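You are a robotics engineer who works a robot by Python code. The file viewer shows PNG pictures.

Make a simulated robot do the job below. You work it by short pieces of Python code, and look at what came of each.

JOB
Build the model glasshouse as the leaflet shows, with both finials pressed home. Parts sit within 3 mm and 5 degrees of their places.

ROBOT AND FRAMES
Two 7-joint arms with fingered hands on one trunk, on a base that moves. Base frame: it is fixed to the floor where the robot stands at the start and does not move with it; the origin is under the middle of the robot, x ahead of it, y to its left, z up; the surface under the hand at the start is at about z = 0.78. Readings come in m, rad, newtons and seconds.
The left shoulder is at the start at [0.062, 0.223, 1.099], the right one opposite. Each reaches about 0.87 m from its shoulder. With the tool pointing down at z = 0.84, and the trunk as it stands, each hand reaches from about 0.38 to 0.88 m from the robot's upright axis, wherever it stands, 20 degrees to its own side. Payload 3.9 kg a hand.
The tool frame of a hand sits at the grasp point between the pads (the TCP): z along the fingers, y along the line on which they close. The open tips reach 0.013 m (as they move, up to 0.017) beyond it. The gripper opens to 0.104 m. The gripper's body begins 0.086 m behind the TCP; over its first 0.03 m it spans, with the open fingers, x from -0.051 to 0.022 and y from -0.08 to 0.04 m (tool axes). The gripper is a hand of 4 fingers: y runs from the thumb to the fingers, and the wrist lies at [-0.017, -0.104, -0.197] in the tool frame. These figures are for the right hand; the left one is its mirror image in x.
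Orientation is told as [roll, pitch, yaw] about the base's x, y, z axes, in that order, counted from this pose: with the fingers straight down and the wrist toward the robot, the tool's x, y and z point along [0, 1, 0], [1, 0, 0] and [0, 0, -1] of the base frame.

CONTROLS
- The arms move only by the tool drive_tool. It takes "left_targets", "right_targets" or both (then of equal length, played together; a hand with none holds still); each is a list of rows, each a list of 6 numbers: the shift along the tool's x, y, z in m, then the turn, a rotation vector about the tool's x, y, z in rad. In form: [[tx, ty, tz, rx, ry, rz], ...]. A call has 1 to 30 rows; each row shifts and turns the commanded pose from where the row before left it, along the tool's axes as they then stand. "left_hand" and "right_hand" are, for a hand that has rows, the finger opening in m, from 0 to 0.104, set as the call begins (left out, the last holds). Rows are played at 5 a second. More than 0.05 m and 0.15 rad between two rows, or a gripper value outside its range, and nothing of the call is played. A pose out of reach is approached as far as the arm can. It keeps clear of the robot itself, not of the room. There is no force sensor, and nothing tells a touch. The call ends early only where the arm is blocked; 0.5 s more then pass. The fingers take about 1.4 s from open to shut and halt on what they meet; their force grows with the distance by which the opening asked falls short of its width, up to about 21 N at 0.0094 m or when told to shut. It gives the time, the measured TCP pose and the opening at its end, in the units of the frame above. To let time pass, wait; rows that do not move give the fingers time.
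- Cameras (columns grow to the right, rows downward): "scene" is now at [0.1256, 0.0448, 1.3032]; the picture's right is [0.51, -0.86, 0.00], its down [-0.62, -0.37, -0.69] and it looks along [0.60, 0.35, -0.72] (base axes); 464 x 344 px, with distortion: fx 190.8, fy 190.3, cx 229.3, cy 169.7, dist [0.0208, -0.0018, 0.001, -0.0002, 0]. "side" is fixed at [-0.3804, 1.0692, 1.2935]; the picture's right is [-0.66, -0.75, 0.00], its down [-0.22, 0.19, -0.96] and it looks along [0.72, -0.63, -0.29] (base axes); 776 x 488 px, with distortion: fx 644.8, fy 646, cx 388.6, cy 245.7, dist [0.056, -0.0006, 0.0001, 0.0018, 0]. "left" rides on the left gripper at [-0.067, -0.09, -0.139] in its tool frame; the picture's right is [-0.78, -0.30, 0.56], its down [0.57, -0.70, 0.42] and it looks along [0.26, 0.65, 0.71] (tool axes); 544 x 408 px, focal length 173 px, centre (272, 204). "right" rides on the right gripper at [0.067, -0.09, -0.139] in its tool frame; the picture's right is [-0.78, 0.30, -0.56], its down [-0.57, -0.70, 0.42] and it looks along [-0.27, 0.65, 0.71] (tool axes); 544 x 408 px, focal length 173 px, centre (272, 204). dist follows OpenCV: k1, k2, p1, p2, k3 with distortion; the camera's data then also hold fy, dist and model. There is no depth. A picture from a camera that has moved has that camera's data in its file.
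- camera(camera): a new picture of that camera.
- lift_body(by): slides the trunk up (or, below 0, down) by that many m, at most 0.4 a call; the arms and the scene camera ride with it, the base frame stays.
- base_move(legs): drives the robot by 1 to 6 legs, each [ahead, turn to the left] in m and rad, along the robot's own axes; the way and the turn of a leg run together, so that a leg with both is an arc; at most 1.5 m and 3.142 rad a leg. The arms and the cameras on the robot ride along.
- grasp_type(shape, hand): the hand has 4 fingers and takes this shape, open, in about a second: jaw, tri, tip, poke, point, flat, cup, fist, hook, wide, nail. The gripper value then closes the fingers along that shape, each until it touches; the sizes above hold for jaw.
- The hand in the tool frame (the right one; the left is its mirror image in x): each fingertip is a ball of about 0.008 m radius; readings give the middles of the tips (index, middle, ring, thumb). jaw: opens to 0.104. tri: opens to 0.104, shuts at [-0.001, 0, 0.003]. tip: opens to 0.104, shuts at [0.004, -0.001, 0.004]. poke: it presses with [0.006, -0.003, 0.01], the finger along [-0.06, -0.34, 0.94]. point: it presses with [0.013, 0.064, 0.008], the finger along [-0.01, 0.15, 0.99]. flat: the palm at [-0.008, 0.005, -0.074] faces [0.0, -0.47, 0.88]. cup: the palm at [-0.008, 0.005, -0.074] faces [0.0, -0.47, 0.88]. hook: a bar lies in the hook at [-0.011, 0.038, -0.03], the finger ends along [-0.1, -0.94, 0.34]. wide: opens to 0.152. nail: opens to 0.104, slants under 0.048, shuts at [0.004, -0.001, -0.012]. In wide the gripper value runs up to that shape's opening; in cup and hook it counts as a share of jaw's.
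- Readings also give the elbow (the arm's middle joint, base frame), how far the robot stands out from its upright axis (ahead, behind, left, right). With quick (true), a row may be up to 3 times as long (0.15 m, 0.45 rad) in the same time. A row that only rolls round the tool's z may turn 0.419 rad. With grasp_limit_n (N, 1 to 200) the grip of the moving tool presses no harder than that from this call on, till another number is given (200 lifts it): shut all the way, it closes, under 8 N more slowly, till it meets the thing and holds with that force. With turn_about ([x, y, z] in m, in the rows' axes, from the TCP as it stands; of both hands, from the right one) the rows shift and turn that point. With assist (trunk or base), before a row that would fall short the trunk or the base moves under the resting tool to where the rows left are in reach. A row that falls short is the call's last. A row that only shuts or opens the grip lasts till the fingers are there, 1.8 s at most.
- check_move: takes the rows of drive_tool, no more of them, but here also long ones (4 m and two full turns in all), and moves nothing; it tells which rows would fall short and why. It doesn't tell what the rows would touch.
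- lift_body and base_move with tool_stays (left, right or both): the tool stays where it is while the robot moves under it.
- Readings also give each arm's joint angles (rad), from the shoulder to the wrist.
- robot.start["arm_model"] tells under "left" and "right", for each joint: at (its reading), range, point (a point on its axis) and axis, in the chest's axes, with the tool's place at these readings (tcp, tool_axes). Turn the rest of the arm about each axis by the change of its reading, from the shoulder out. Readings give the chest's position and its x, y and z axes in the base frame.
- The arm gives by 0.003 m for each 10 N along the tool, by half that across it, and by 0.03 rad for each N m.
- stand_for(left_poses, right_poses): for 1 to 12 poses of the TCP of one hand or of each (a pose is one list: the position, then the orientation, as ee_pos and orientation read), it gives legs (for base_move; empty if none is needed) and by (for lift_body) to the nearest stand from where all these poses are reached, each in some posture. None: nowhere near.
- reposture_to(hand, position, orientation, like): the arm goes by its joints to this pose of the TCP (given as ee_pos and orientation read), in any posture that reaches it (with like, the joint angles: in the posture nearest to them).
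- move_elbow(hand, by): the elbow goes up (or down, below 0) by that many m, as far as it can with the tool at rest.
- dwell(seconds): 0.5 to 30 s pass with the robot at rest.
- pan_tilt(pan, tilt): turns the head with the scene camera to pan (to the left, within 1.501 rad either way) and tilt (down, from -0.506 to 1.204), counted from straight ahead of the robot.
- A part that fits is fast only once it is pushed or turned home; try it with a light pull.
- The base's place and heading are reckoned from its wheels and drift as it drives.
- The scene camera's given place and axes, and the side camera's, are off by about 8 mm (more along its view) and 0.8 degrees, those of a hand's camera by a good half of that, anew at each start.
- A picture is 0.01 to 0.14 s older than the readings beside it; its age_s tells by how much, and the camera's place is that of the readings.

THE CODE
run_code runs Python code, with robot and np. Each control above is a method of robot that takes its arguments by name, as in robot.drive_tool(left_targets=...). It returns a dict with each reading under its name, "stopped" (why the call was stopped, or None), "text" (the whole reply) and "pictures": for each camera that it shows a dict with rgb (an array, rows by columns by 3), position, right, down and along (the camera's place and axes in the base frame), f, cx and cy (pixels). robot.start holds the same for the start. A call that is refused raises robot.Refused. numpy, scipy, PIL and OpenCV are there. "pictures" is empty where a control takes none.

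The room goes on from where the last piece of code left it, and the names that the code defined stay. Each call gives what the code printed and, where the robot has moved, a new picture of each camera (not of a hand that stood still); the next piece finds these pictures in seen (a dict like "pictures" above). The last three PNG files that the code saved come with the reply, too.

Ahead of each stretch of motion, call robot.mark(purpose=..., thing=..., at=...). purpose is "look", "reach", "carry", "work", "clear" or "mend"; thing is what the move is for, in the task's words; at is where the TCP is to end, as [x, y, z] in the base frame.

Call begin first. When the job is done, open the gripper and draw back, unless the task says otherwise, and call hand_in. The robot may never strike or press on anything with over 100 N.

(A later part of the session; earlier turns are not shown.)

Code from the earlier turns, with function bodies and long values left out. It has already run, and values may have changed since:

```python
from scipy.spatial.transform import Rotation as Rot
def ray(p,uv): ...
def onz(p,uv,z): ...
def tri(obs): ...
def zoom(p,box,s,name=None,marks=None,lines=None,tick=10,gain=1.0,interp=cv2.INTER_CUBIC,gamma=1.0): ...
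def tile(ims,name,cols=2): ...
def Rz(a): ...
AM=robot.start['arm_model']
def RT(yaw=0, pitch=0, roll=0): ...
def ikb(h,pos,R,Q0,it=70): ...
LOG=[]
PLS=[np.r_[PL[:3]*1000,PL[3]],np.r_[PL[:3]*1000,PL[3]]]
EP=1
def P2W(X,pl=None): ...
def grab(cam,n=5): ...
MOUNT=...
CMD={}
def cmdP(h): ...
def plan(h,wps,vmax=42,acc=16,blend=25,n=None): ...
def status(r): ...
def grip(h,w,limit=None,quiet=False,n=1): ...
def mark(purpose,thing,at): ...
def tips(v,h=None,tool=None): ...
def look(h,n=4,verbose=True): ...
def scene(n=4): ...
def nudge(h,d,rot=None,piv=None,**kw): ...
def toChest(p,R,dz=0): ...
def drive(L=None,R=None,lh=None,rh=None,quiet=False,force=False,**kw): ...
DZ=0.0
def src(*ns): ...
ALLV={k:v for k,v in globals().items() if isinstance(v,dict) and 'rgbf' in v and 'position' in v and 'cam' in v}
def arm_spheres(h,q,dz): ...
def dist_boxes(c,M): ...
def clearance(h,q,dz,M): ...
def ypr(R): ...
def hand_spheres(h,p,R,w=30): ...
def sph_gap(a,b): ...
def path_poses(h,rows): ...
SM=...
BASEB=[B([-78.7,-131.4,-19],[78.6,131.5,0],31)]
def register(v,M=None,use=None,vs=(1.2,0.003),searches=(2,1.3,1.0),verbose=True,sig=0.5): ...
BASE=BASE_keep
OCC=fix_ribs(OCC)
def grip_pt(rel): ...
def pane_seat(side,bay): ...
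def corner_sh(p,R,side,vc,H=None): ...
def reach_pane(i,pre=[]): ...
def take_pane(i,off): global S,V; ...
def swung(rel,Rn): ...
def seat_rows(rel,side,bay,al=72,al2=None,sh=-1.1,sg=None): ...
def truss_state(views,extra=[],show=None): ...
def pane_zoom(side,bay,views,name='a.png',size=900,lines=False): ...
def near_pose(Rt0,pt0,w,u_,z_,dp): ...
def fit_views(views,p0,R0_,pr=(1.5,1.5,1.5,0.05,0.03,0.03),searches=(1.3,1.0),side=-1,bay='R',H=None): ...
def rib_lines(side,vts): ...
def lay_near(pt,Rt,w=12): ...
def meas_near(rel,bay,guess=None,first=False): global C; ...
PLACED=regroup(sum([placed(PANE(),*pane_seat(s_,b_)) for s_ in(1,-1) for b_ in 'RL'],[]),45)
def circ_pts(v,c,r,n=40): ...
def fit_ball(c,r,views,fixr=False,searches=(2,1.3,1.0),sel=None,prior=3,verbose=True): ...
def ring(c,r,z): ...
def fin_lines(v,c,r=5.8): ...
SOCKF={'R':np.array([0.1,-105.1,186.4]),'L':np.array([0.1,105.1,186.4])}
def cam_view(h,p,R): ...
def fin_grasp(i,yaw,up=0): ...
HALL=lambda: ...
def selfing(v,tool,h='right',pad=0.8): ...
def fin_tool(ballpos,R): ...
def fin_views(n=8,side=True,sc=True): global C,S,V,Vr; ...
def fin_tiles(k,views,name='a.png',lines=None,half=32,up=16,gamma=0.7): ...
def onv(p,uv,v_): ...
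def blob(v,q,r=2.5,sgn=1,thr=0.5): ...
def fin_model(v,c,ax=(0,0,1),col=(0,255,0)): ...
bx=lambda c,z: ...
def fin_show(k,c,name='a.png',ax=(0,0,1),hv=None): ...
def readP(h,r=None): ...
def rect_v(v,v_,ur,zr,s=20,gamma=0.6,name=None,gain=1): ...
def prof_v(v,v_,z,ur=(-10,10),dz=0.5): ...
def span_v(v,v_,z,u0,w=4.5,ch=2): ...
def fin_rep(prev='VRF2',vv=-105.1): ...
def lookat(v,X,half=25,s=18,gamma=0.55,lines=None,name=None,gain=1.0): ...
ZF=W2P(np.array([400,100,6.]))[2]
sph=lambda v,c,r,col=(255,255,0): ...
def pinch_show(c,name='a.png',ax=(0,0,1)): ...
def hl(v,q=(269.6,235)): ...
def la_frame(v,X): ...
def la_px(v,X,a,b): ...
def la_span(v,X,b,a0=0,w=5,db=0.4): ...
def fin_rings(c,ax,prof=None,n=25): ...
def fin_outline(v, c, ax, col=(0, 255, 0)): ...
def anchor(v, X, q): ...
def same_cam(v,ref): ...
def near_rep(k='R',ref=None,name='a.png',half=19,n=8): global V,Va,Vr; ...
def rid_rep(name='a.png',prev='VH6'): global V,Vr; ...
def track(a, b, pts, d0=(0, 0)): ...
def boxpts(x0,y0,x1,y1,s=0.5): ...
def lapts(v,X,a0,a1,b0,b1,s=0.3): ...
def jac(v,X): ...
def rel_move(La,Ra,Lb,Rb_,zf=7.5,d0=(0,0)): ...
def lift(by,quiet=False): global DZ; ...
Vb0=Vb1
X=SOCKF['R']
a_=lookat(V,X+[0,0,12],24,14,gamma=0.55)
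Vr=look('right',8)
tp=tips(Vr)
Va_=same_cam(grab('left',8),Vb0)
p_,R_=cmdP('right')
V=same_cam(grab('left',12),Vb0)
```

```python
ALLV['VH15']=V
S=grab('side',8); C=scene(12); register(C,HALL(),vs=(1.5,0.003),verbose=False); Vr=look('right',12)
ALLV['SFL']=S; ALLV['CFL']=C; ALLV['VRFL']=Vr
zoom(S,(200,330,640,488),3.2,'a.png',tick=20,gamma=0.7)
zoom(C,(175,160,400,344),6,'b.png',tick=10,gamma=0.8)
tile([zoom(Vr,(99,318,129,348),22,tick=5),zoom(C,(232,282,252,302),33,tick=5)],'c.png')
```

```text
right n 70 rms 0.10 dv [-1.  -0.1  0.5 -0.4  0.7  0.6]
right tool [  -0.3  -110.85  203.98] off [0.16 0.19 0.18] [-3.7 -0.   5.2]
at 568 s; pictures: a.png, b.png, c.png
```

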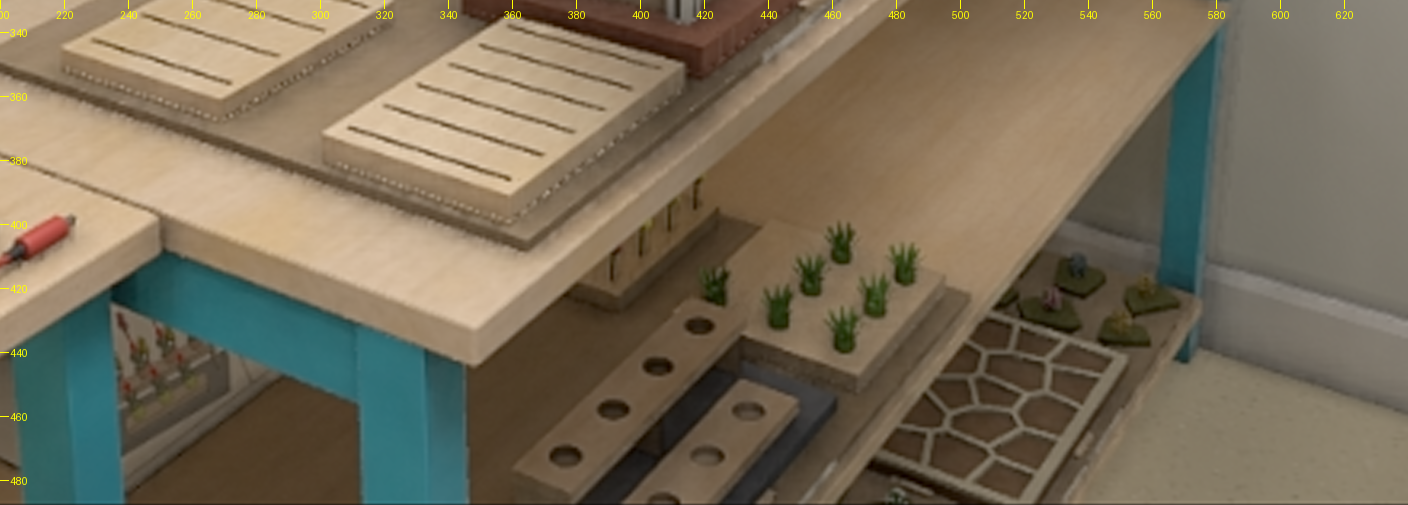

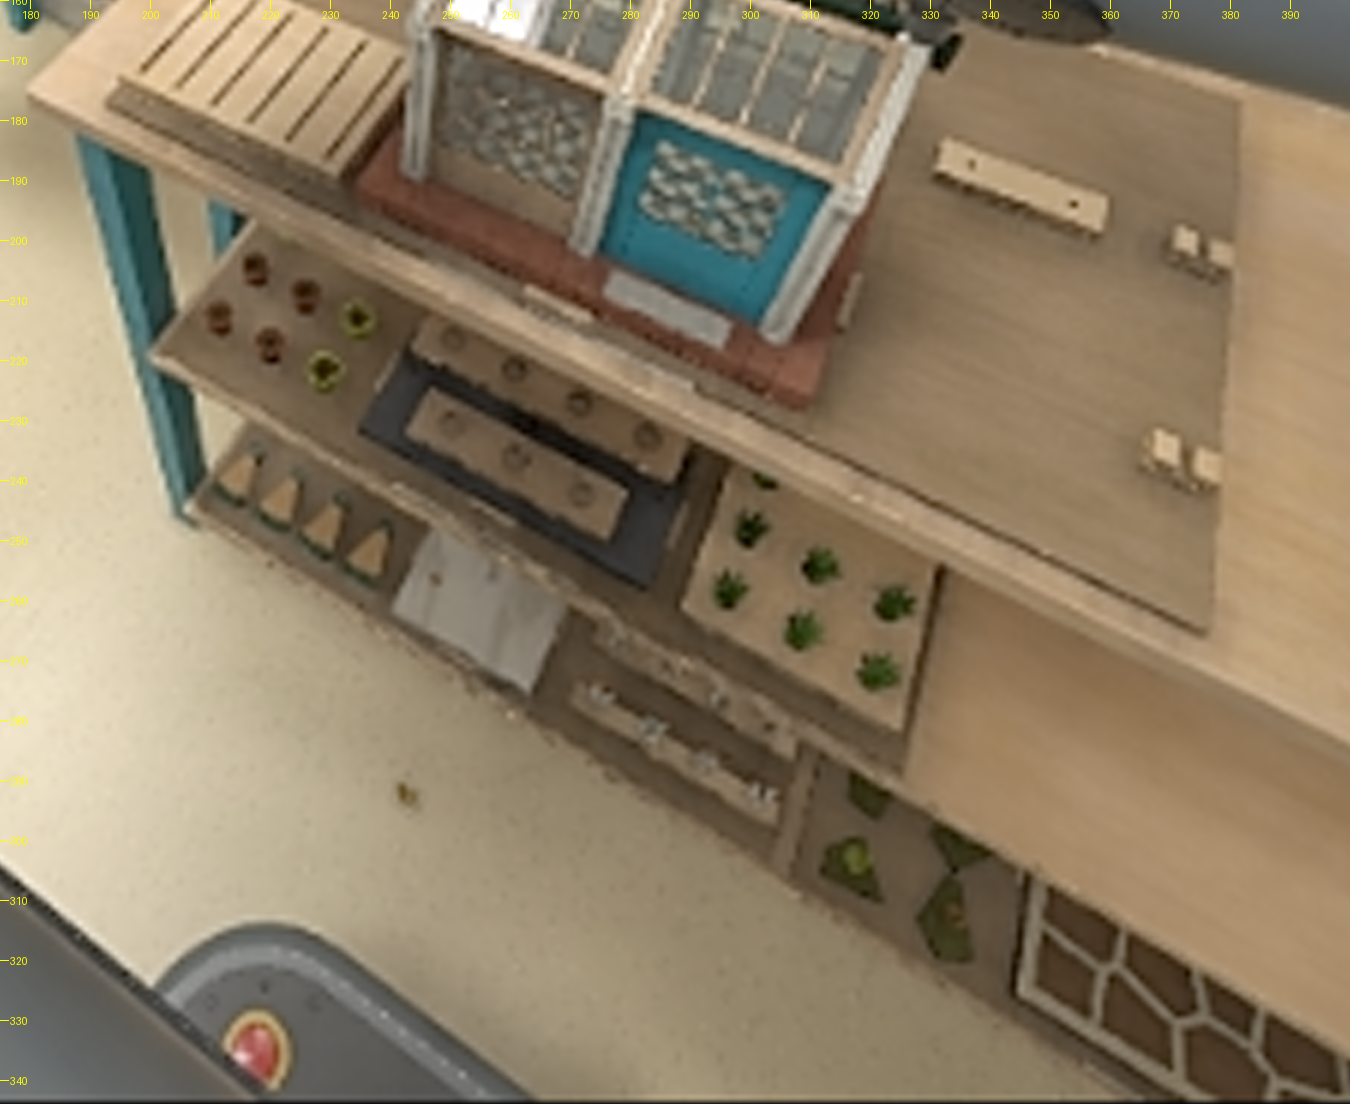

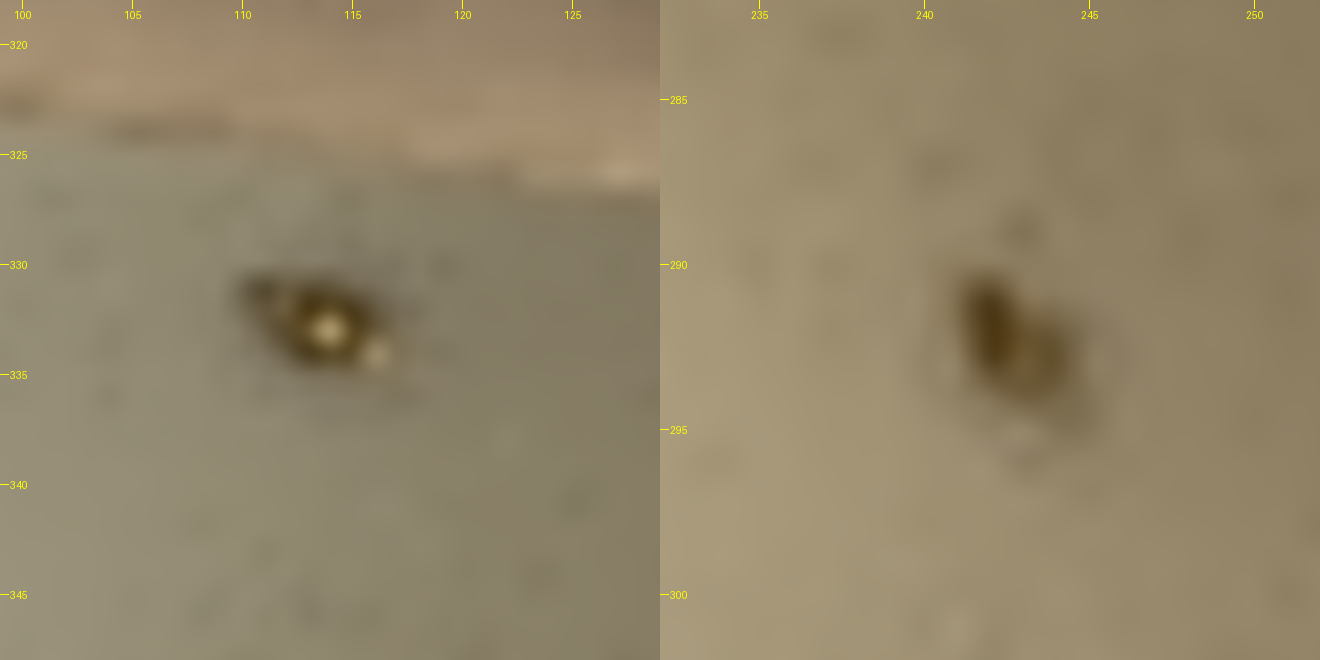

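```python
print('finial',tri([(Vr,(113.9,332.9)),(C,(242.7,292.5))]))
print('ends',onz(Vr,[(110.3,330.9),(113.9,332.9),(117.5,334.7)],ZF),onz(C,[(241.7,290.5),(244.7,294.7)],ZF))
print('top edge',onz(C,[(180,175.5),(399,279)],-31),onz(S,[(348.5,432.5),(460,340)],-31))
def edge3(Ca,qa,Sb,qb):
    n1=np.cross(*ray(Ca,qa)); n2=np.cross(*ray(Sb,qb)); d=np.cross(n1,n2); d/=np.linalg.norm(d)*np.sign(d[1]); X=np.linalg.solve(np.array([n1,n2,[0,1,0]]),[n1@Ca['position'],n2@Sb['position'],0]); return np.round(X),np.round(d,3)
print('mid shelf',edge3(C,[(200.5,219.5),(399,331)],S,[(458,487),(578,339)]))
print('low shelf',edge3(C,[(206,245),(366,342)],S,[(535,487),(575,428)]))
print('leg foot',onz(C,[(205,247)],ZF-6))
print('base front',onz(C,[(218,314),(235,320),(262,342)],ZF+250),onz(C,[(218,314),(235,320),(262,342)],ZF+150))
print('BASE',BASE,'EP',EP,PLS,'DZ',DZ)
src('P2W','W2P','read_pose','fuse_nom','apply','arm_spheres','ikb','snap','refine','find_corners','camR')
```

```text
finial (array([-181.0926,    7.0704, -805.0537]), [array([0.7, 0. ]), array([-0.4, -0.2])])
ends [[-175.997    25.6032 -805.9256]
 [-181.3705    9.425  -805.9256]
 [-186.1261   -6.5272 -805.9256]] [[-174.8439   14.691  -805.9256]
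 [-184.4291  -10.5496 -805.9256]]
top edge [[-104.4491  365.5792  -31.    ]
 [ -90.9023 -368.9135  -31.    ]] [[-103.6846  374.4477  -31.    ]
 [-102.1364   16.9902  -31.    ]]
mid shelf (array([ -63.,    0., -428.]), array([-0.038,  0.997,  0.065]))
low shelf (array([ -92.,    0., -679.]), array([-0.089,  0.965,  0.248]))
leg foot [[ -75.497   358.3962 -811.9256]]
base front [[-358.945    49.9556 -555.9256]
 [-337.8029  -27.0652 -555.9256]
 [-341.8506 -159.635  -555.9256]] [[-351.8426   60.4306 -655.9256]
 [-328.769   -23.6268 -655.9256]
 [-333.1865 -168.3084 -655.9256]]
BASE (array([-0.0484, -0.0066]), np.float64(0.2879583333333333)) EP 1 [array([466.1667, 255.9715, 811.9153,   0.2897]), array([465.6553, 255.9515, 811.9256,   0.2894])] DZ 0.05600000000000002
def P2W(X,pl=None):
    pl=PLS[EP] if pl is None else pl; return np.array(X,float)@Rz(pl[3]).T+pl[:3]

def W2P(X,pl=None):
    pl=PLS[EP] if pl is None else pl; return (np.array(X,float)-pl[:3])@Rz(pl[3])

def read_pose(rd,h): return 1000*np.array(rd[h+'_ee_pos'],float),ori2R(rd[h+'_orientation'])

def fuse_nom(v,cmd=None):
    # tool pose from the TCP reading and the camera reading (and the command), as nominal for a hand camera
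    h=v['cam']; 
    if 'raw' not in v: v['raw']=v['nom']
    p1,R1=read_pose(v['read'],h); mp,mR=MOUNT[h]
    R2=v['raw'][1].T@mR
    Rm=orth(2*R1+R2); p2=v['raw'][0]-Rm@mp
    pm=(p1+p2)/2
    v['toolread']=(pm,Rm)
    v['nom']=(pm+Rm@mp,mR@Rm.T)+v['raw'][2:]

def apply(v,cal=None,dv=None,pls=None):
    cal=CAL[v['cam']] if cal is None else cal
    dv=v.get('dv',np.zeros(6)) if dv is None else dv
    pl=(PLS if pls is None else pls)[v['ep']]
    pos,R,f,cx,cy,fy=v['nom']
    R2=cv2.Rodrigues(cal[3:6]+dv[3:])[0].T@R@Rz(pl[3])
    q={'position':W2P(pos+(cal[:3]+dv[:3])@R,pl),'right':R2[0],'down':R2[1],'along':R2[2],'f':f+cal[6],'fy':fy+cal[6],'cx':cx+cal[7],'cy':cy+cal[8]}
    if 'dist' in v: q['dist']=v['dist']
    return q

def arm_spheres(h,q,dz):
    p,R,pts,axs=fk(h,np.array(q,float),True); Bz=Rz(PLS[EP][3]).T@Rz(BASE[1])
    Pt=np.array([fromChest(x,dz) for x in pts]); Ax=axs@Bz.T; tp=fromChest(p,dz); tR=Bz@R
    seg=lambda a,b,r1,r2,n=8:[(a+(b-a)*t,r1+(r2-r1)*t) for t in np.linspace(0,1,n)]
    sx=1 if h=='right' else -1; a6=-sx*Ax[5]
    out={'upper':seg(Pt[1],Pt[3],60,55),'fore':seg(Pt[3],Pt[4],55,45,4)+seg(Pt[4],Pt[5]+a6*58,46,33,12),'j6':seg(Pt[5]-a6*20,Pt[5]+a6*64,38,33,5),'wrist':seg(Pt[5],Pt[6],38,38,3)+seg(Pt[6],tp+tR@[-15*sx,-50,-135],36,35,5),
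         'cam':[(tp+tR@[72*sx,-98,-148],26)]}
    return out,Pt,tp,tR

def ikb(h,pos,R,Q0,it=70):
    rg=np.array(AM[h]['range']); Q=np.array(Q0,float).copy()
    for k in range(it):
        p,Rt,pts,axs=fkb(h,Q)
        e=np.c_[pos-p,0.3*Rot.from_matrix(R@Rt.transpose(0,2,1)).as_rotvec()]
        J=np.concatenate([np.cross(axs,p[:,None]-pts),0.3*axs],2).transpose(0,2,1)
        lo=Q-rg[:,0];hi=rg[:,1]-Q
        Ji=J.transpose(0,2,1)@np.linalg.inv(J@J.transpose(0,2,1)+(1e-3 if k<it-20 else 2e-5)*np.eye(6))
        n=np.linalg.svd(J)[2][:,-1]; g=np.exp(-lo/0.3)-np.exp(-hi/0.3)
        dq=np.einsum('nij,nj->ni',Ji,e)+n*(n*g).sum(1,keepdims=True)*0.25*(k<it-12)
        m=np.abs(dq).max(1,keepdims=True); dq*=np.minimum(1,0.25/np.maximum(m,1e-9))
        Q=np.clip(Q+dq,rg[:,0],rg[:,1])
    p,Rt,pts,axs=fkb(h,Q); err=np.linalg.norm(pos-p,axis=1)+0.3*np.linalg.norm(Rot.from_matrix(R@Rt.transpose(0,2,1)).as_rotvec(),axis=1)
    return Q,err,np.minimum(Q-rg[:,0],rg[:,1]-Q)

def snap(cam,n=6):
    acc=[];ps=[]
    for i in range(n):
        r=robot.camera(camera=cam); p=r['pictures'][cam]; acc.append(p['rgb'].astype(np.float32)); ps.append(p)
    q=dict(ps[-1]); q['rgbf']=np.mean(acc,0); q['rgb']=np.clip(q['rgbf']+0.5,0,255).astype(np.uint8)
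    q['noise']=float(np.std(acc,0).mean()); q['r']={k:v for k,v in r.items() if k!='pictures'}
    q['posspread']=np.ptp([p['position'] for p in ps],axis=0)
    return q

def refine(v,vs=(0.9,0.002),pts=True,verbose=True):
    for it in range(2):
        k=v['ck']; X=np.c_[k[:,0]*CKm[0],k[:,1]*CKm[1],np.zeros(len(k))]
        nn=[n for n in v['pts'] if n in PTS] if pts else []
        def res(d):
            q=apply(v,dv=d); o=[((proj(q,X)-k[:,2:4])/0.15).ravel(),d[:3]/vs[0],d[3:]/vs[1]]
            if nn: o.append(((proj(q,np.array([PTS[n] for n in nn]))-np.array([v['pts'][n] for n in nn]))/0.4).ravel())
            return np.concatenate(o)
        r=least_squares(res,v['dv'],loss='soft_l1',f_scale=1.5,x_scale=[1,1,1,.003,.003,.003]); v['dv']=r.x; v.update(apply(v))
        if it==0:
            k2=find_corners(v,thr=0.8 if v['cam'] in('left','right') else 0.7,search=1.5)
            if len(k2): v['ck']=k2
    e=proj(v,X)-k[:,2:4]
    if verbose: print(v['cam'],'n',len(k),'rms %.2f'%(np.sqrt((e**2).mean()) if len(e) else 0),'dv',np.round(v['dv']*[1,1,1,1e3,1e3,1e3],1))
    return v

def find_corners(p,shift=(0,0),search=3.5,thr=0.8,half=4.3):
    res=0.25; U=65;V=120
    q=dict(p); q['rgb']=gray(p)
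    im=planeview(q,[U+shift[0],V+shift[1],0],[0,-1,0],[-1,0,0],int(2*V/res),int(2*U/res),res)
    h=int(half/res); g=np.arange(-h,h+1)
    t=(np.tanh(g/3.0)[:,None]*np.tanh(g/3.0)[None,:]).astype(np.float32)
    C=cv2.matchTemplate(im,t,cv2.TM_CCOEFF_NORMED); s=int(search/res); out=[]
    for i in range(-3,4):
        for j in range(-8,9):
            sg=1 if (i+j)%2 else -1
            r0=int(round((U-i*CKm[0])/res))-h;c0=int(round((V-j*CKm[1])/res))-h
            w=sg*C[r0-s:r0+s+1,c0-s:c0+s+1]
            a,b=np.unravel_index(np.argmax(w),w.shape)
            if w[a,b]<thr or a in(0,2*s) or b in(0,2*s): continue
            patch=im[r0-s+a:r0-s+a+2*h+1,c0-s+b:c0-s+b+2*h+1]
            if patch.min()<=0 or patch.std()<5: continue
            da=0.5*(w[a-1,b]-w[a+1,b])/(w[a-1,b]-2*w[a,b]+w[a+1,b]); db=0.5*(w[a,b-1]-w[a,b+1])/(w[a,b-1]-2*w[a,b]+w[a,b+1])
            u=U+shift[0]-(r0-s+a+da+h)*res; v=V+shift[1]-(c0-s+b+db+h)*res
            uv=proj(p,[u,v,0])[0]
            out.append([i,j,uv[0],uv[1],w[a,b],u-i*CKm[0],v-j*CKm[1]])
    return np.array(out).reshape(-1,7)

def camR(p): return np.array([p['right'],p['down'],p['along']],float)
at 568 s; pictures: none, as the robot has not moved
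```

```python
FF=np.array([-181.2,8.5,ZF]); FAZ=252.0   # ball on the floor; azimuth of the spike
PLN=np.array([-9.0,22.0,0.8]); PLN/=np.linalg.norm(PLN); PML=np.array([-4.0,-1.0,3.5])
def pinchR(az,th):
    # left hand: pinch line (thumb->index) horizontal at azimuth az, hand leaning th degrees to its camera side
    y=PLN; z=np.array([0,0,1.])-y*y[2]; z/=np.linalg.norm(z); T=np.c_[np.cross(y,z),y,z]
    return RT(az)@Rot.from_rotvec([0,1,0]*np.array(np.radians(th))).as_matrix()@T.T
for th in (35,-35):
    R_=pinchR(-18,th); print(th,'cam',np.round(R_@MOUNT['left'][0]),'wrist',np.round(R_@[17,-104,-197]))
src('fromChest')
BENCH=[(np.array([196.,-430,-46]),np.array([300.,810,16]),None,0),(np.array([225.,-430,-430]),np.array([300.,800,382]),None,0)]
FLOORB=[(np.array([0.,0,ZF-6-500]),np.array([3000.,3000,500]),None,0)]
print(robot.stand_for.__doc__ if hasattr(robot.stand_for,'__doc__') else '')
```

```text
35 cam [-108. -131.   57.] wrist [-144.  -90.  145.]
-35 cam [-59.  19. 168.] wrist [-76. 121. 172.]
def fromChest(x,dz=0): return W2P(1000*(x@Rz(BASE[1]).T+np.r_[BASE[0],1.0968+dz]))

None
at 568 s; pictures: none, as the robot has not moved
```

```python
BASE0=(BASE[0].copy(),float(BASE[1])); BASE_keep=BASE
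def base_after(legs,b=None):
    p,h=(BASE0 if b is None else b); p=p.copy()
    for a,t in legs:
        if abs(t)<1e-6: p=p+a*np.array([np.cos(h),np.sin(h)])
        else: r=a/t; p=p+r*np.array([np.sin(h+t)-np.sin(h),-np.cos(h+t)+np.cos(h)])
        h+=t
    return p,h
RPK=pinchR(-18,35); PPK=FF+[0,0,3]-RPK@PML
ql=np.array(LOG[-1]['left_joint angles']); rng=np.random.default_rng(0)
def sols(h,p,R,dz,seeds):
    a,b=toChest(np.array(p,float),R,dz); n=len(seeds); Q,e,M=ikb(h,np.tile(a,(n,1)),np.tile(b,(n,1,1)),np.array(seeds),it=120); k=e<0.002; return Q[k],M[k].min(1)
for D,tr in [(0.15,0),(0.2,0),(0.25,0),(0.3,0),(0.2,-0.2),(0.25,-0.2),(0.2,0.2)]:
    BASE=base_after([(-D,tr)])
    for dz in (-0.54,-0.48,-0.42):
        Q,m=sols('left',PPK,RPK,dz,[ql])
        if len(Q): 
            sp,Pt,_,_=arm_spheres('left',Q[0],dz)
            print(D,tr,dz,'m %.2f'%m[0],np.round(Q[0],2),'bench',min(clearance('left',Q[0],dz,BENCH).values()),'floor',clearance('left',Q[0],dz,FLOORB),'wrist ahead',np.round((P2W(Pt[5])[:2]-BASE[0]*1000)@Rz(BASE[1])[:2,:2]))
        else: print(D,tr,dz,'none')
BASE=BASE_keep
print(AM['left']['range'])
```

```text
0.15 0 -0.54 m 0.53 [ 0.18  0.16 -0.65  1.42  2.33  1.18 -2.33] bench 150 floor {'upper': 222, 'fore': 175, 'j6': 103, 'wrist': 85, 'cam': 48} wrist ahead [392.  25.]
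0.15 0 -0.48 m 0.48 [ 0.25  0.08 -0.67  1.13  2.24  1.07 -2.14] bench 150 floor {'upper': 286, 'fore': 175, 'j6': 103, 'wrist': 85, 'cam': 48} wrist ahead [392.  25.]
0.15 0 -0.42 m 0.29 [ 0.43 -0.11 -0.6   0.58  2.03  0.93 -1.83] bench 150 floor {'upper': 370, 'fore': 172, 'j6': 105, 'wrist': 85, 'cam': 48} wrist ahead [392.  25.]
0.2 0 -0.54 m 0.50 [ 0.31  0.1  -0.59  1.23  2.35  1.11 -2.33] bench 150 floor {'upper': 234, 'fore': 175, 'j6': 103, 'wrist': 85, 'cam': 48} wrist ahead [442.  25.]
0.2 0 -0.48 m 0.40 [ 0.41 -0.   -0.58  0.87  2.23  0.98 -2.11] bench 150 floor {'upper': 306, 'fore': 175, 'j6': 103, 'wrist': 85, 'cam': 48} wrist ahead [442.  25.]
0.2 0 -0.42 none
0.25 0 -0.54 m 0.43 [ 0.48  0.02 -0.49  0.97  2.33  1.01 -2.3 ] bench 150 floor {'upper': 256, 'fore': 175, 'j6': 103, 'wrist': 85, 'cam': 48} wrist ahead [492.  25.]
0.25 0 -0.48 none
0.25 0 -0.42 none
0.3 0 -0.54 m 0.27 [ 0.76 -0.13 -0.18  0.48  2.07  0.82 -2.19] bench 150 floor {'upper': 309, 'fore': 175, 'j6': 103, 'wrist': 85, 'cam': 48} wrist ahead [542.  25.]
0.3 0 -0.48 none
0.3 0 -0.42 none
0.2 -0.2 -0.54 m 0.52 [ 0.16  0.18 -0.46  1.4   2.34  1.17 -2.33] bench 150 floor {'upper': 223, 'fore': 175, 'j6': 103, 'wrist': 85, 'cam': 48} wrist ahead [430.  93.]
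0.2 -0.2 -0.48 m 0.52 [ 0.24  0.12 -0.47  1.1   2.24  1.06 -2.14] bench 150 floor {'upper': 288, 'fore': 175, 'j6': 103, 'wrist': 85, 'cam': 48} wrist ahead [430.  93.]
0.2 -0.2 -0.42 m 0.34 [ 0.47 -0.06 -0.33  0.51  1.94  0.9  -1.81] bench 150 floor {'upper': 376, 'fore': 171, 'j6': 105, 'wrist': 85, 'cam': 48} wrist ahead [430.  93.]
0.25 -0.2 -0.54 m 0.52 [ 0.31  0.13 -0.39  1.19  2.34  1.1  -2.33] bench 150 floor {'upper': 236, 'fore': 175, 'j6': 103, 'wrist': 85, 'cam': 48} wrist ahead [480.  98.]
0.25 -0.2 -0.48 m 0.45 [ 0.43  0.05 -0.37  0.82  2.19  0.97 -2.1 ] bench 150 floor {'upper': 310, 'fore': 175, 'j6': 103, 'wrist': 85, 'cam': 48} wrist ahead [480.  98.]
0.25 -0.2 -0.42 none
0.2 0.2 -0.54 m 0.38 [ 0.46 -0.02 -0.69  1.03  2.36  1.02 -2.31] bench 150 floor {'upper': 251, 'fore': 175, 'j6': 103, 'wrist': 85, 'cam': 48} wrist ahead [440. -43.]
0.2 0.2 -0.48 m 0.15 [ 0.62 -0.25 -0.46  0.45  1.97  0.82 -2.  ] bench 150 floor {'upper': 347, 'fore': 174, 'j6': 104, 'wrist': 85, 'cam': 48} wrist ahead [440. -43.]
0.2 0.2 -0.42 none
[[-1.15192, 2.96706], [-0.40143, 2.56563], [-2.56563, 2.56563], [0.03491, 2.51327], [-2.86234, 2.86234], [-2.00713, 2.00713], [-3.00197, 3.00197]]
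at 568 s; pictures: none, as the robot has not moved
```

```python
def tip_spheres(h,p,R,w=6):
    y=w/2+8.5; sx=1 if h=='right' else -1; L=[]
    L+=[((8,y,4),8),((8,y+5,9),4.5),((8.5,y+7,-6),8.5),((10,y*0.7+22,-16),9.5),((10,y*0.4+34,-32),10.5),((10,y*0.15+37,-50),11),((10,34,-68),13)]
    for x in (-11,-31): L+=[((x*1.05,32,-68),13),((x,28,-38),11),((x,10,-34),10),((x,-4,-50),9)]
    L+=[((-12,12,-84),27),((-34,8,-88),17),((-13,-16,-108),31),((-15,-45,-130),36)]
    L+=[((0,-y,3),8),((0,-y-6,8),4.5),((0,-y-4,-8),8.5),((1,-y*0.7-14,-20),10),((2,-y*0.5-26,-38),13),((3,-y*0.3-24,-56),17),((3,-18,-72),18),((72,-98,-148),26)]
    return [(p+R@(np.array(c,float)*[sx,1,1]),r_) for c,r_ in L]
BASE=BASE_keep
for th in (-45,-60,-80):
    for az in (-30,-15,0,15,30,45):
        R_=pinchR(az,th); p_=SOCKF['L']+[0,0,10.5]-R_@PML; o=[]
        for dz in (0.056,-0.05):
            Q,m=sols('left',p_,R_,dz,[ql,[1.05,1.17,-0.94,1.31,2.36,-0.86,-1.06],[0.5,0.5,-0.5,1.5,1.0,-0.3,0]])
            o.append((round(float(m.max()),2),np.round(Q[m.argmax()],2)) if len(m) else None)
        print(th,az,o,'house',round(min(dist_boxes(c,HALL())-r_ for c,r_ in tip_spheres('left',p_,R_)),1))
```

```text
-45 -30 [(0.68, array([ 0.91,  1.48, -0.82,  1.84,  2.09, -0.95,  0.55])), (0.73, array([ 1.01,  1.48, -0.64,  1.78,  2.11, -1.18,  0.68]))] house 4.0
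-45 -15 [(0.49, array([ 0.42,  1.28, -0.24,  2.02,  1.58, -1.06,  1.02])), (0.54, array([ 0.67,  1.41, -0.26,  1.98,  1.78, -1.17,  1.07]))] house 4.5
-45 0 [(0.34, array([ 0.29,  1.24, -0.17,  2.18,  1.26, -1.07,  1.4 ])), (0.37, array([ 0.54,  1.45, -0.17,  2.14,  1.54, -1.13,  1.45]))] house 4.7
-45 15 [(0.22, array([ 0.24,  1.16, -0.18,  2.29,  0.94, -1.19,  1.76])), (0.25, array([ 0.5 ,  1.46, -0.17,  2.27,  1.3 , -1.19,  1.84]))] house 4.5
-45 30 [(0.16, array([ 0.27,  1.02, -0.25,  2.35,  0.65, -1.42,  2.03])), (0.16, array([ 0.58,  1.44, -0.27,  2.35,  1.1 , -1.35,  2.19]))] house 3.7
-45 45 [(0.2, array([ 0.3 ,  0.5 , -0.25,  2.31,  0.14, -1.79,  1.93])), None] house 3.3
-60 -30 [(0.8, array([ 0.59,  1.21, -0.36,  1.68,  2.06, -1.2 ,  0.58])), (0.69, array([ 0.76,  1.28, -0.32,  1.67,  2.13, -1.32,  0.72]))] house 3.9
-60 -15 [(0.6, array([ 0.54,  1.48, -0.49,  1.91,  2.09, -0.8 ,  0.8 ])), (0.62, array([ 0.78,  1.6 , -0.51,  1.89,  2.23, -0.93,  0.9 ]))] house 4.5
-60 0 [(0.39, array([ 0.16,  1.13, -0.04,  2.12,  1.42, -0.96,  1.31])), (0.4, array([ 0.33,  1.32,  0.02,  2.11,  1.63, -1.04,  1.42]))] house 4.7
-60 15 [(0.24, array([ 0.07,  1.  , -0.03,  2.28,  0.98, -1.03,  1.69])), (0.23, array([ 0.24,  1.27,  0.06,  2.28,  1.26, -1.07,  1.82]))] house 4.4
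-60 30 [(0.15, array([ 0.07,  0.8 , -0.1 ,  2.37,  0.56, -1.23,  1.95])), (0.12, array([ 0.27,  1.15, -0.01,  2.4 ,  0.9 , -1.28,  2.16]))] house 3.7
-60 45 [(0.13, array([ 0.11,  0.49, -0.2 ,  2.38,  0.12, -1.47,  2.03])), (0.07, array([ 0.39,  0.88, -0.15,  2.44,  0.53, -1.64,  2.31]))] house 3.2
-80 -30 [(0.63, array([ 0.5 ,  0.97, -0.16,  1.5 ,  2.13, -1.38,  0.62])), (0.58, array([ 0.62,  1.04, -0.09,  1.55,  2.18, -1.43,  0.82]))] house 3.7
-80 -15 [(0.73, array([ 0.27,  1.01, -0.05,  1.78,  2.  , -1.09,  0.83])), (0.69, array([ 0.39,  1.1 ,  0.04,  1.83,  2.04, -1.16,  1.03]))] house 4.5
-80 0 [(0.49, array([ 0.08,  1.2 , -0.07,  2.03,  1.88, -0.68,  1.09])), (0.44, array([ 0.17,  1.34,  0.06,  2.07,  1.96, -0.76,  1.28]))] house 4.7
-80 15 [(0.28, array([-0.07,  0.86,  0.04,  2.23,  1.16, -0.76,  1.57])), (0.22, array([ 0.08,  1.  ,  0.16,  2.29,  1.26, -0.91,  1.77]))] house 4.4
-80 30 [(0.17, array([-0.12,  0.72, -0.07,  2.34,  0.56, -0.8 ,  1.99])), (0.09, array([ 0.08,  0.78,  0.07,  2.42,  0.73, -1.08,  2.07]))] house 3.6
-80 45 [(0.14, array([-0.12,  0.47, -0.19,  2.37,  0.05, -0.97,  2.19])), (0.04, array([ 0.15,  0.47, -0.08,  2.47,  0.22, -1.34,  2.16]))] house 3.1
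at 568 s; pictures: none, as the robot has not moved
```

```python
RPK=pinchR(-18,10); PPK=FF+[0,0,3]-RPK@PML; print(ypr(RPK))
BASE=base_after([(-0.2,0)])
for dz in (-0.54,-0.5):
    for up in (0,100,250):
        Q,m=sols('left',PPK+[0,0,up],RPK,dz,[[1.05,1.17,-0.94,1.31,2.36,-0.86,-1.06],ql]); print(dz,up,np.round(m,2),np.round(Q[:1],2))
BASE=BASE_keep
FINR=[(np.array([0.5,-105.1,199.]),np.array([6.,6,13]),None,45)]
HALL=lambda:SM+BASEB+OCC+PLACED
HF=lambda:HALL()+FINR
wl=[((128,-45,215),RT(-58,-24)),((75,45,275),RT(-30,-10)),((-50,75,270),RPK)]
wr=[((-0.5,-111,245),RT(-12),14),((-55,-230,275),RT(10))]
rl=plan('left',wl,vmax=30,acc=9,blend=40); rr=plan('right',wr,vmax=22,acc=7,blend=15); n=max(len(rl),len(rr)); print(len(rl),len(rr))
z6=[[0.]*6]
for (a,Ra),(b,Rb_) in zip(path_poses('left',rl+z6*(n-len(rl))),path_poses('right',rr+z6*(n-len(rr)))):
    s1=hand_spheres('left',a,Ra,12); s2=tip_spheres('right',b,Rb_,28)
    print(round(min(dist_boxes(c,HF())-r_ for c,r_ in s1)),round(min(dist_boxes(c,HF())-r_ for c,r_ in s2)),round(sph_gap(s1,s2)),end=' | ')
print(robot.check_move(left_targets=rl+z6*(n-len(rl)),right_targets=rr+z6*(n-len(rr)))['text'])
```

```text
[ -86.33    5.53 -171.44]
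-0.54 0 [0.03 0.03] [[ 0.2   0.11 -0.27  1.35  2.83  0.88 -2.63]]
-0.54 100 [] []
-0.54 250 [0.49] [[ 1.11  0.98 -1.44  2.02  0.47 -1.35  1.54]]
-0.5 0 [0.09 0.09] [[ 0.24  0.09 -0.28  1.18  2.78  0.77 -2.56]]
-0.5 100 [] []
-0.5 250 [0.57] [[ 1.01  0.92 -1.44  1.95  0.37 -1.31  1.54]]
19 12
21 9 50 | 33 9 52 | 53 14 57 | 68 23 68 | 78 29 89 | 83 41 101 | 89 56 117 | 93 73 136 | 95 91 156 | 92 105 170 | 88 114 173 | 82 117 164 | 77 117 150 | 75 117 136 | 77 117 124 | 76 117 113 | 78 117 107 | 80 117 103 | 81 117 102 | every row is in reach
left fingertips at the last pose, as now bent (base frame): [[0.412, 0.313, 1.077], [0.405, 0.33, 1.08], [0.376, 0.331, 1.138], [0.383, 0.31, 1.077]]
right fingertips at the last pose, as now bent (base frame): [[0.493, 0.037, 1.083], [0.481, 0.009, 1.133], [0.486, -0.01, 1.141], [0.458, 0.01, 1.084]]
at 568 s; pictures: scene, side
```

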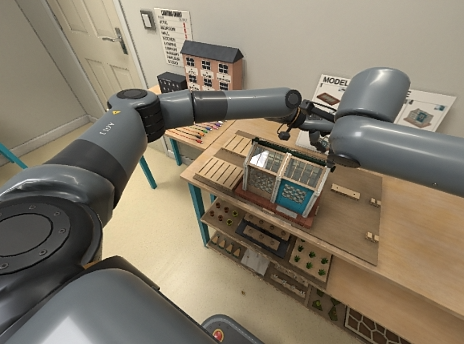

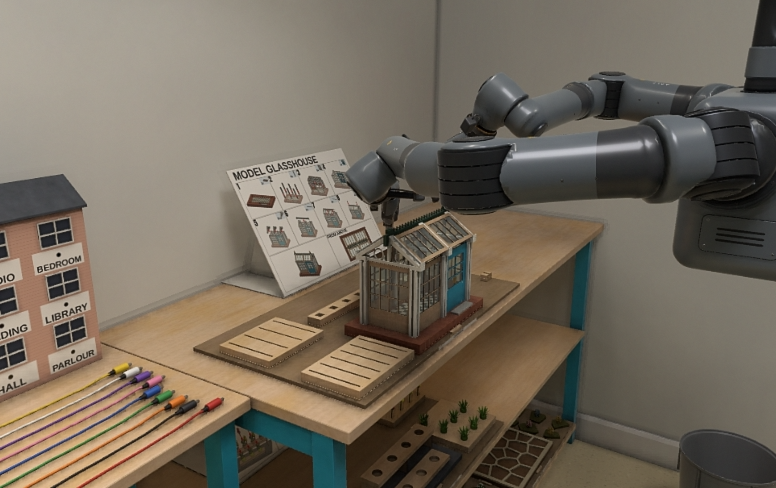

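```python
def follow(h,poses,dz,q0,verbose=True):
    q=np.array(q0,float); out=[]
    for p_,R_ in poses:
        a,b=toChest(np.array(p_,float),R_,dz); Q,e,M=ikb(h,a[None],b[None],q[None],it=36); q=Q[0]; out.append((q.copy(),e[0],M[0].min()))
    return out
o=follow('left',path_poses('left',rl),DZ,ql); print([round(m,2) for q,e,m in o],np.round(o[-1][0],2)); qtop=o[-1][0]
for D,tr in [(0.2,0),(0.17,0),(0.2,-0.15),(0.2,0.15)]:
  for th in (0,10,20):
    BASE=base_after([(-D,tr)]); R_=pinchR(-18,th); pk=FF+[0,0,3]-R_@PML; st=np.array([-50-1000*D,75,270-596.])
    o=follow('left',[(st+(pk-st)*t,R_) for t in np.linspace(0,1,14)],-0.54,qtop)
    print(D,tr,th,[round(m,2) if e<0.002 else -1 for q,e,m in o],np.round(o[-1][0],2),min(min(clearance('left',q,-0.54,BENCH).values()) for q,e,m in o))
BASE=BASE_keep
```

```text
[np.float64(0.89), np.float64(0.99), np.float64(0.97), np.float64(0.93), np.float64(0.88), np.float64(0.8), np.float64(0.73), np.float64(0.67), np.float64(0.62), np.float64(0.57), np.float64(0.51), np.float64(0.43), np.float64(0.35), np.float64(0.28), np.float64(0.21), np.float64(0.15), np.float64(0.11), np.float64(0.08), np.float64(0.07)] [ 1.39  1.48 -1.11  2.44  1.08 -1.5   1.35]
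0.2 0 0 [np.float64(0.1), np.float64(0.09), np.float64(0.11), np.float64(0.14), np.float64(0.18), np.float64(0.24), np.float64(0.32), np.float64(0.4), np.float64(0.5), np.float64(0.61), np.float64(0.73), np.float64(0.86), np.float64(1.01), np.float64(0.99)] [ 0.58  0.59 -1.28  1.33  0.04 -0.83  1.53] 126
0.2 0 10 [np.float64(0.07), np.float64(0.07), np.float64(0.09), np.float64(0.13), np.float64(0.18), np.float64(0.24), np.float64(0.32), np.float64(0.41), np.float64(0.51), np.float64(0.63), np.float64(0.75), np.float64(0.87), np.float64(0.94), np.float64(0.94)] [ 0.62  0.54 -1.36  1.29 -0.06 -0.98  1.56] 133
0.2 0 20 [np.float64(0.06), np.float64(0.06), np.float64(0.09), np.float64(0.13), np.float64(0.19), np.float64(0.26), np.float64(0.34), np.float64(0.44), np.float64(0.54), np.float64(0.61), np.float64(0.66), np.float64(0.72), np.float64(0.8), np.float64(0.86)] [ 0.64  0.46 -1.42  1.22 -0.14 -1.12  1.55] 140
0.17 0 0 [np.float64(0.1), np.float64(0.08), np.float64(0.09), np.float64(0.11), np.float64(0.15), np.float64(0.21), np.float64(0.27), np.float64(0.35), np.float64(0.44), np.float64(0.54), np.float64(0.66), np.float64(0.78), np.float64(0.92), np.float64(1.03)] [ 0.51  0.63 -1.26  1.44 -0.03 -0.88  1.54] 126
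0.17 0 10 [np.float64(0.07), np.float64(0.06), np.float64(0.07), np.float64(0.1), np.float64(0.15), np.float64(0.2), np.float64(0.27), np.float64(0.36), np.float64(0.45), np.float64(0.56), np.float64(0.68), np.float64(0.81), np.float64(0.89), np.float64(0.97)] [ 0.55  0.57 -1.35  1.4  -0.12 -1.04  1.57] 133
0.17 0 20 [np.float64(0.06), np.float64(0.05), np.float64(0.07), np.float64(0.11), np.float64(0.15), np.float64(0.22), np.float64(0.3), np.float64(0.38), np.float64(0.49), np.float64(0.57), np.float64(0.62), np.float64(0.68), np.float64(0.75), np.float64(0.83)] [ 0.57  0.49 -1.4   1.33 -0.2  -1.18  1.55] 140
0.2 -0.15 0 [-1, -1, np.float64(0.01), np.float64(0.04), np.float64(0.09), np.float64(0.15), np.float64(0.23), np.float64(0.31), np.float64(0.41), np.float64(0.52), np.float64(0.64), np.float64(0.77), np.float64(0.91), np.float64(1.07)] [ 0.4   0.69 -1.11  1.44 -0.03 -0.89  1.53] 126
0.2 -0.15 10 [-1, -1, -1, np.float64(0.03), np.float64(0.08), np.float64(0.15), np.float64(0.23), np.float64(0.32), np.float64(0.42), np.float64(0.53), np.float64(0.66), np.float64(0.79), np.float64(0.88), np.float64(0.96)] [ 0.47  0.65 -1.23  1.41 -0.11 -1.04  1.57] 133
0.2 -0.15 20 [-1, -1, -1, np.float64(0.02), np.float64(0.08), np.float64(0.15), np.float64(0.24), np.float64(0.33), np.float64(0.44), np.float64(0.55), np.float64(0.6), np.float64(0.66), np.float64(0.73), np.float64(0.82)] [ 0.54  0.59 -1.34  1.34 -0.16 -1.19  1.59] 140
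0.2 0.15 0 [np.float64(0.21), np.float64(0.21), np.float64(0.22), np.float64(0.25), np.float64(0.3), np.float64(0.35), np.float64(0.43), np.float64(0.51), np.float64(0.61), np.float64(0.72), np.float64(0.84), np.float64(0.98), np.float64(0.95), np.float64(0.85)] [ 0.7   0.45 -1.38  1.2   0.1  -0.77  1.47] 126
0.2 0.15 10 [np.float64(0.18), np.float64(0.19), np.float64(0.2), np.float64(0.24), np.float64(0.29), np.float64(0.35), np.float64(0.43), np.float64(0.52), np.float64(0.62), np.float64(0.74), np.float64(0.86), np.float64(0.93), np.float64(0.89), np.float64(0.79)] [ 0.71  0.39 -1.44  1.16 -0.02 -0.91  1.5 ] 133
0.2 0.15 20 [np.float64(0.17), np.float64(0.17), np.float64(0.2), np.float64(0.24), np.float64(0.3), np.float64(0.37), np.float64(0.45), np.float64(0.54), np.float64(0.63), np.float64(0.67), np.float64(0.73), np.float64(0.8), np.float64(0.81), np.float64(0.71)] [ 0.72  0.31 -1.49  1.08 -0.12 -1.04  1.5 ] 140
at 568 s; pictures: none, as the robot has not moved
```

```python
wl=[((128,-45,215),RT(-58,-24)),((85,35,275),RT(-30,-10)),((-8,45,268),RPK)]
wr=[((-0.5,-111,245),RT(-12),14),((-35,-270,275),RT(15))]
rl=plan('left',wl,vmax=30,acc=9,blend=40); rr=plan('right',wr,vmax=22,acc=7,blend=15); n=max(len(rl),len(rr))
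G=[]
for (a,Ra),(b,Rb_) in zip(path_poses('left',rl+z6*(n-len(rl))),path_poses('right',rr+z6*(n-len(rr)))):
    s1=hand_spheres('left',a,Ra,12); s2=tip_spheres('right',b,Rb_,28)
    G.append((min(dist_boxes(c,HF())-r_ for c,r_ in s1),min(dist_boxes(c,HF())-r_ for c,r_ in s2),sph_gap(s1,s2)))
print(np.round(np.min(G,0)),[round(m,2) for q,e,m in follow('left',path_poses('left',rl),DZ,ql)][-3:])
assert np.min(G,0)[0]>15 and np.min(G,0)[1]>7 and np.min(G,0)[2]>40
mark('clear','finial',wl[-1][0])
drive(L=rl,R=rr)
V=look('left',8); register(V,HALL()); Vr=look('right',8); register(Vr,HALL()); ALLV['VE0']=V; ALLV['VRE0']=Vr
print(LOG[-1]['text'][-420:])
```

```text
[21.  9. 49.] [np.float64(0.26), np.float64(0.24), np.float64(0.24)]
t 572.6 stopped None chest z 1.1541
  left cmd [ -8.  45. 268.] read-cmd [-2.1  0.9 -1.4] mrad [-2. -1. -5.] grip 0.0101 q [ 2.03  1.36 -1.83  2.3   1.15 -1.24  1.47]
  right cmd [ -35. -270.  275.] read-cmd [-0.8  2.4  1.3] mrad [ 1. -3.  3.] grip 0.0268 q [ 1.35  1.53 -1.03  2.31  1.37 -1.18  0.94]
left n 62 rms 0.13 dv [-1.   0.7 -0.6 -1.6 -1.5 -1.2]
left tool [-10.63  47.07 267.22] off [-2.63  2.07 -0.78] [-1.4 -1.5 -1.4]
reg left 274 med 0.18 bias 0.03 dv [-1.2  1.4 -0.9  0.  -1.7 -2.1]
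right n 30 rms 0.16 dv [-0.1 -0.1  0.2 -0.1  0.  -0.6]
right tool [ -35.23 -268.42  275.56] off [-0.23  1.58  0.56] [-0.3 -3.2  3.7]
reg right 310 med 0.21 bias 0.14 dv [-3.6  2.  -1.8  5.9  8.5 -1.1]
eft joints allow a turn about the tool's z of: [4.014, -2.269]
right joints allow a turn about the tool's z of: [2.793, -3.665]
trunk travel left (down, up): [-0.606, 0.334]
robot x, y, heading: [-0.0498, -0.0057, 0.288]
stands out: [0.608, 0.242, 0.498, 0.542]
chest position: [-0.0484, -0.0071, 1.1541]
chest axes: [[0.959, 0.2834, -0.0002], [-0.2834, 0.959, 0.0001], [0.0002, 0.0, 1.0]]
head pan, tilt: [0.534, 0.805]
at 573 s; pictures: scene, right, left, side
```

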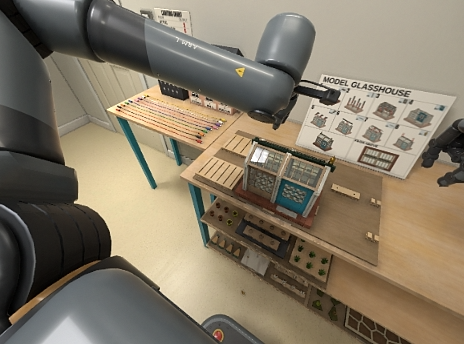

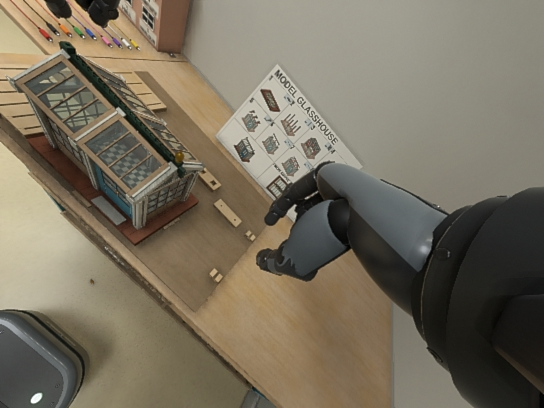

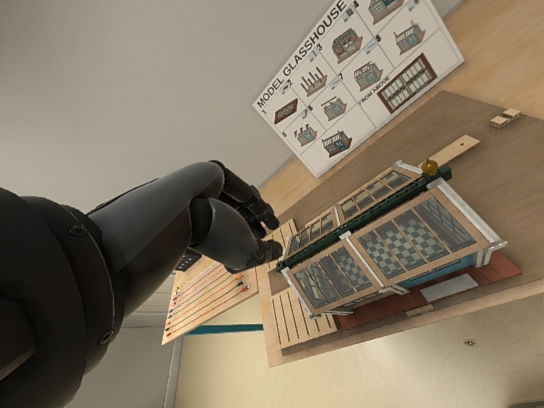

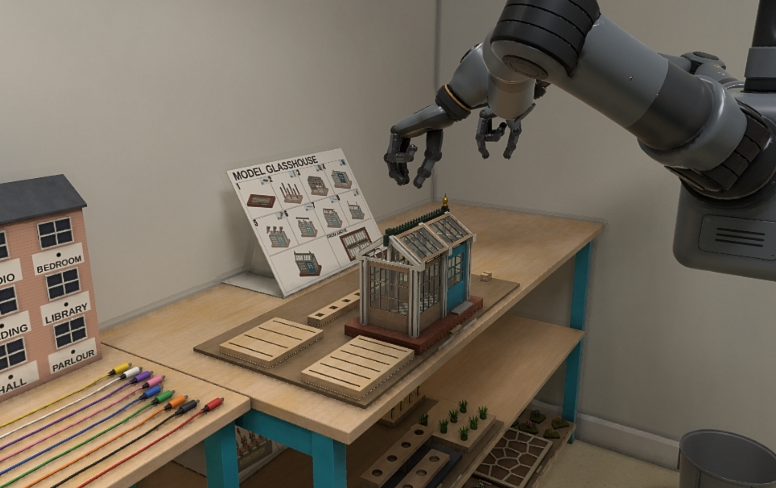

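```python
def bmove(legs):
    global BASE
    x0=np.array(LOG[-1]['robot x, y, heading'],float)
    r=robot.base_move(legs=legs); x1=np.array(r['robot x, y, heading'],float); Z=Rz(x1[2]-x0[2])
    for h in CMD: CMD[h]=(Z@(CMD[h][0]-np.r_[x0[:2]*1000,0])+np.r_[x1[:2]*1000,0],Z@CMD[h][1])
    BASE=(Z[:2,:2]@(BASE[0]-x0[:2])+x1[:2],BASE[1]+x1[2]-x0[2]); status(r); print(x0,x1); return r
print([k for k in LOG[-1].keys()])
mark('mend','finial',cmdP('left')[0]+[-220,0,0])
r=bmove([[-0.22,0]]); print(r['text'][-330:])
```

```text
['stopped', 'text', 'clock', 'left_ee_pos', 'left_orientation', 'left_grip_width', 'left_shape', 'left_fingertips', 'left_joint angles', 'left_elbow', 'right_ee_pos', 'right_orientation', 'right_grip_width', 'right_shape', 'right_fingertips', 'right_joint angles', 'right_elbow', "left joints allow a turn about the tool's z of", "right joints allow a turn about the tool's z of", 'trunk travel left (down, up)', 'robot x, y, heading', 'stands out', 'chest position', 'chest axes', 'head pan, tilt', 'cmd']
t 574.6 stopped None chest z 1.1554
  left cmd [-218.9   39.3  268. ] read-cmd [-5.2  6.8  0.1] mrad [-2. -1.  0.] grip 0.0101 q [ 2.03  1.36 -1.83  2.3   1.15 -1.24  1.47]
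  right cmd [-247.8 -275.5  275. ] read-cmd [-3.2  5.1  2.6] mrad [-1. -4.  9.] grip 0.0268 q [ 1.35  1.53 -1.03  2.31  1.37 -1.18  0.94]
[-0.0498 -0.0057  0.288 ] [-0.2521 -0.0684  0.282 ]
elbow: [0.0826, -0.4614, 1.2356]
trunk travel left (down, up): [-0.607, 0.333]
robot x, y, heading: [-0.2521, -0.0684, 0.282]
stands out: [0.607, 0.235, 0.498, 0.542]
chest position: [-0.255, -0.0671, 1.1554]
chest axes: [[0.9598, 0.2806, 0.0014], [-0.2806, 0.9598, 0.0001], [-0.0013, -0.0005, 1.0]]
head pan, tilt: [0.534, 0.805]
at 575 s; pictures: scene, right, left, side
```

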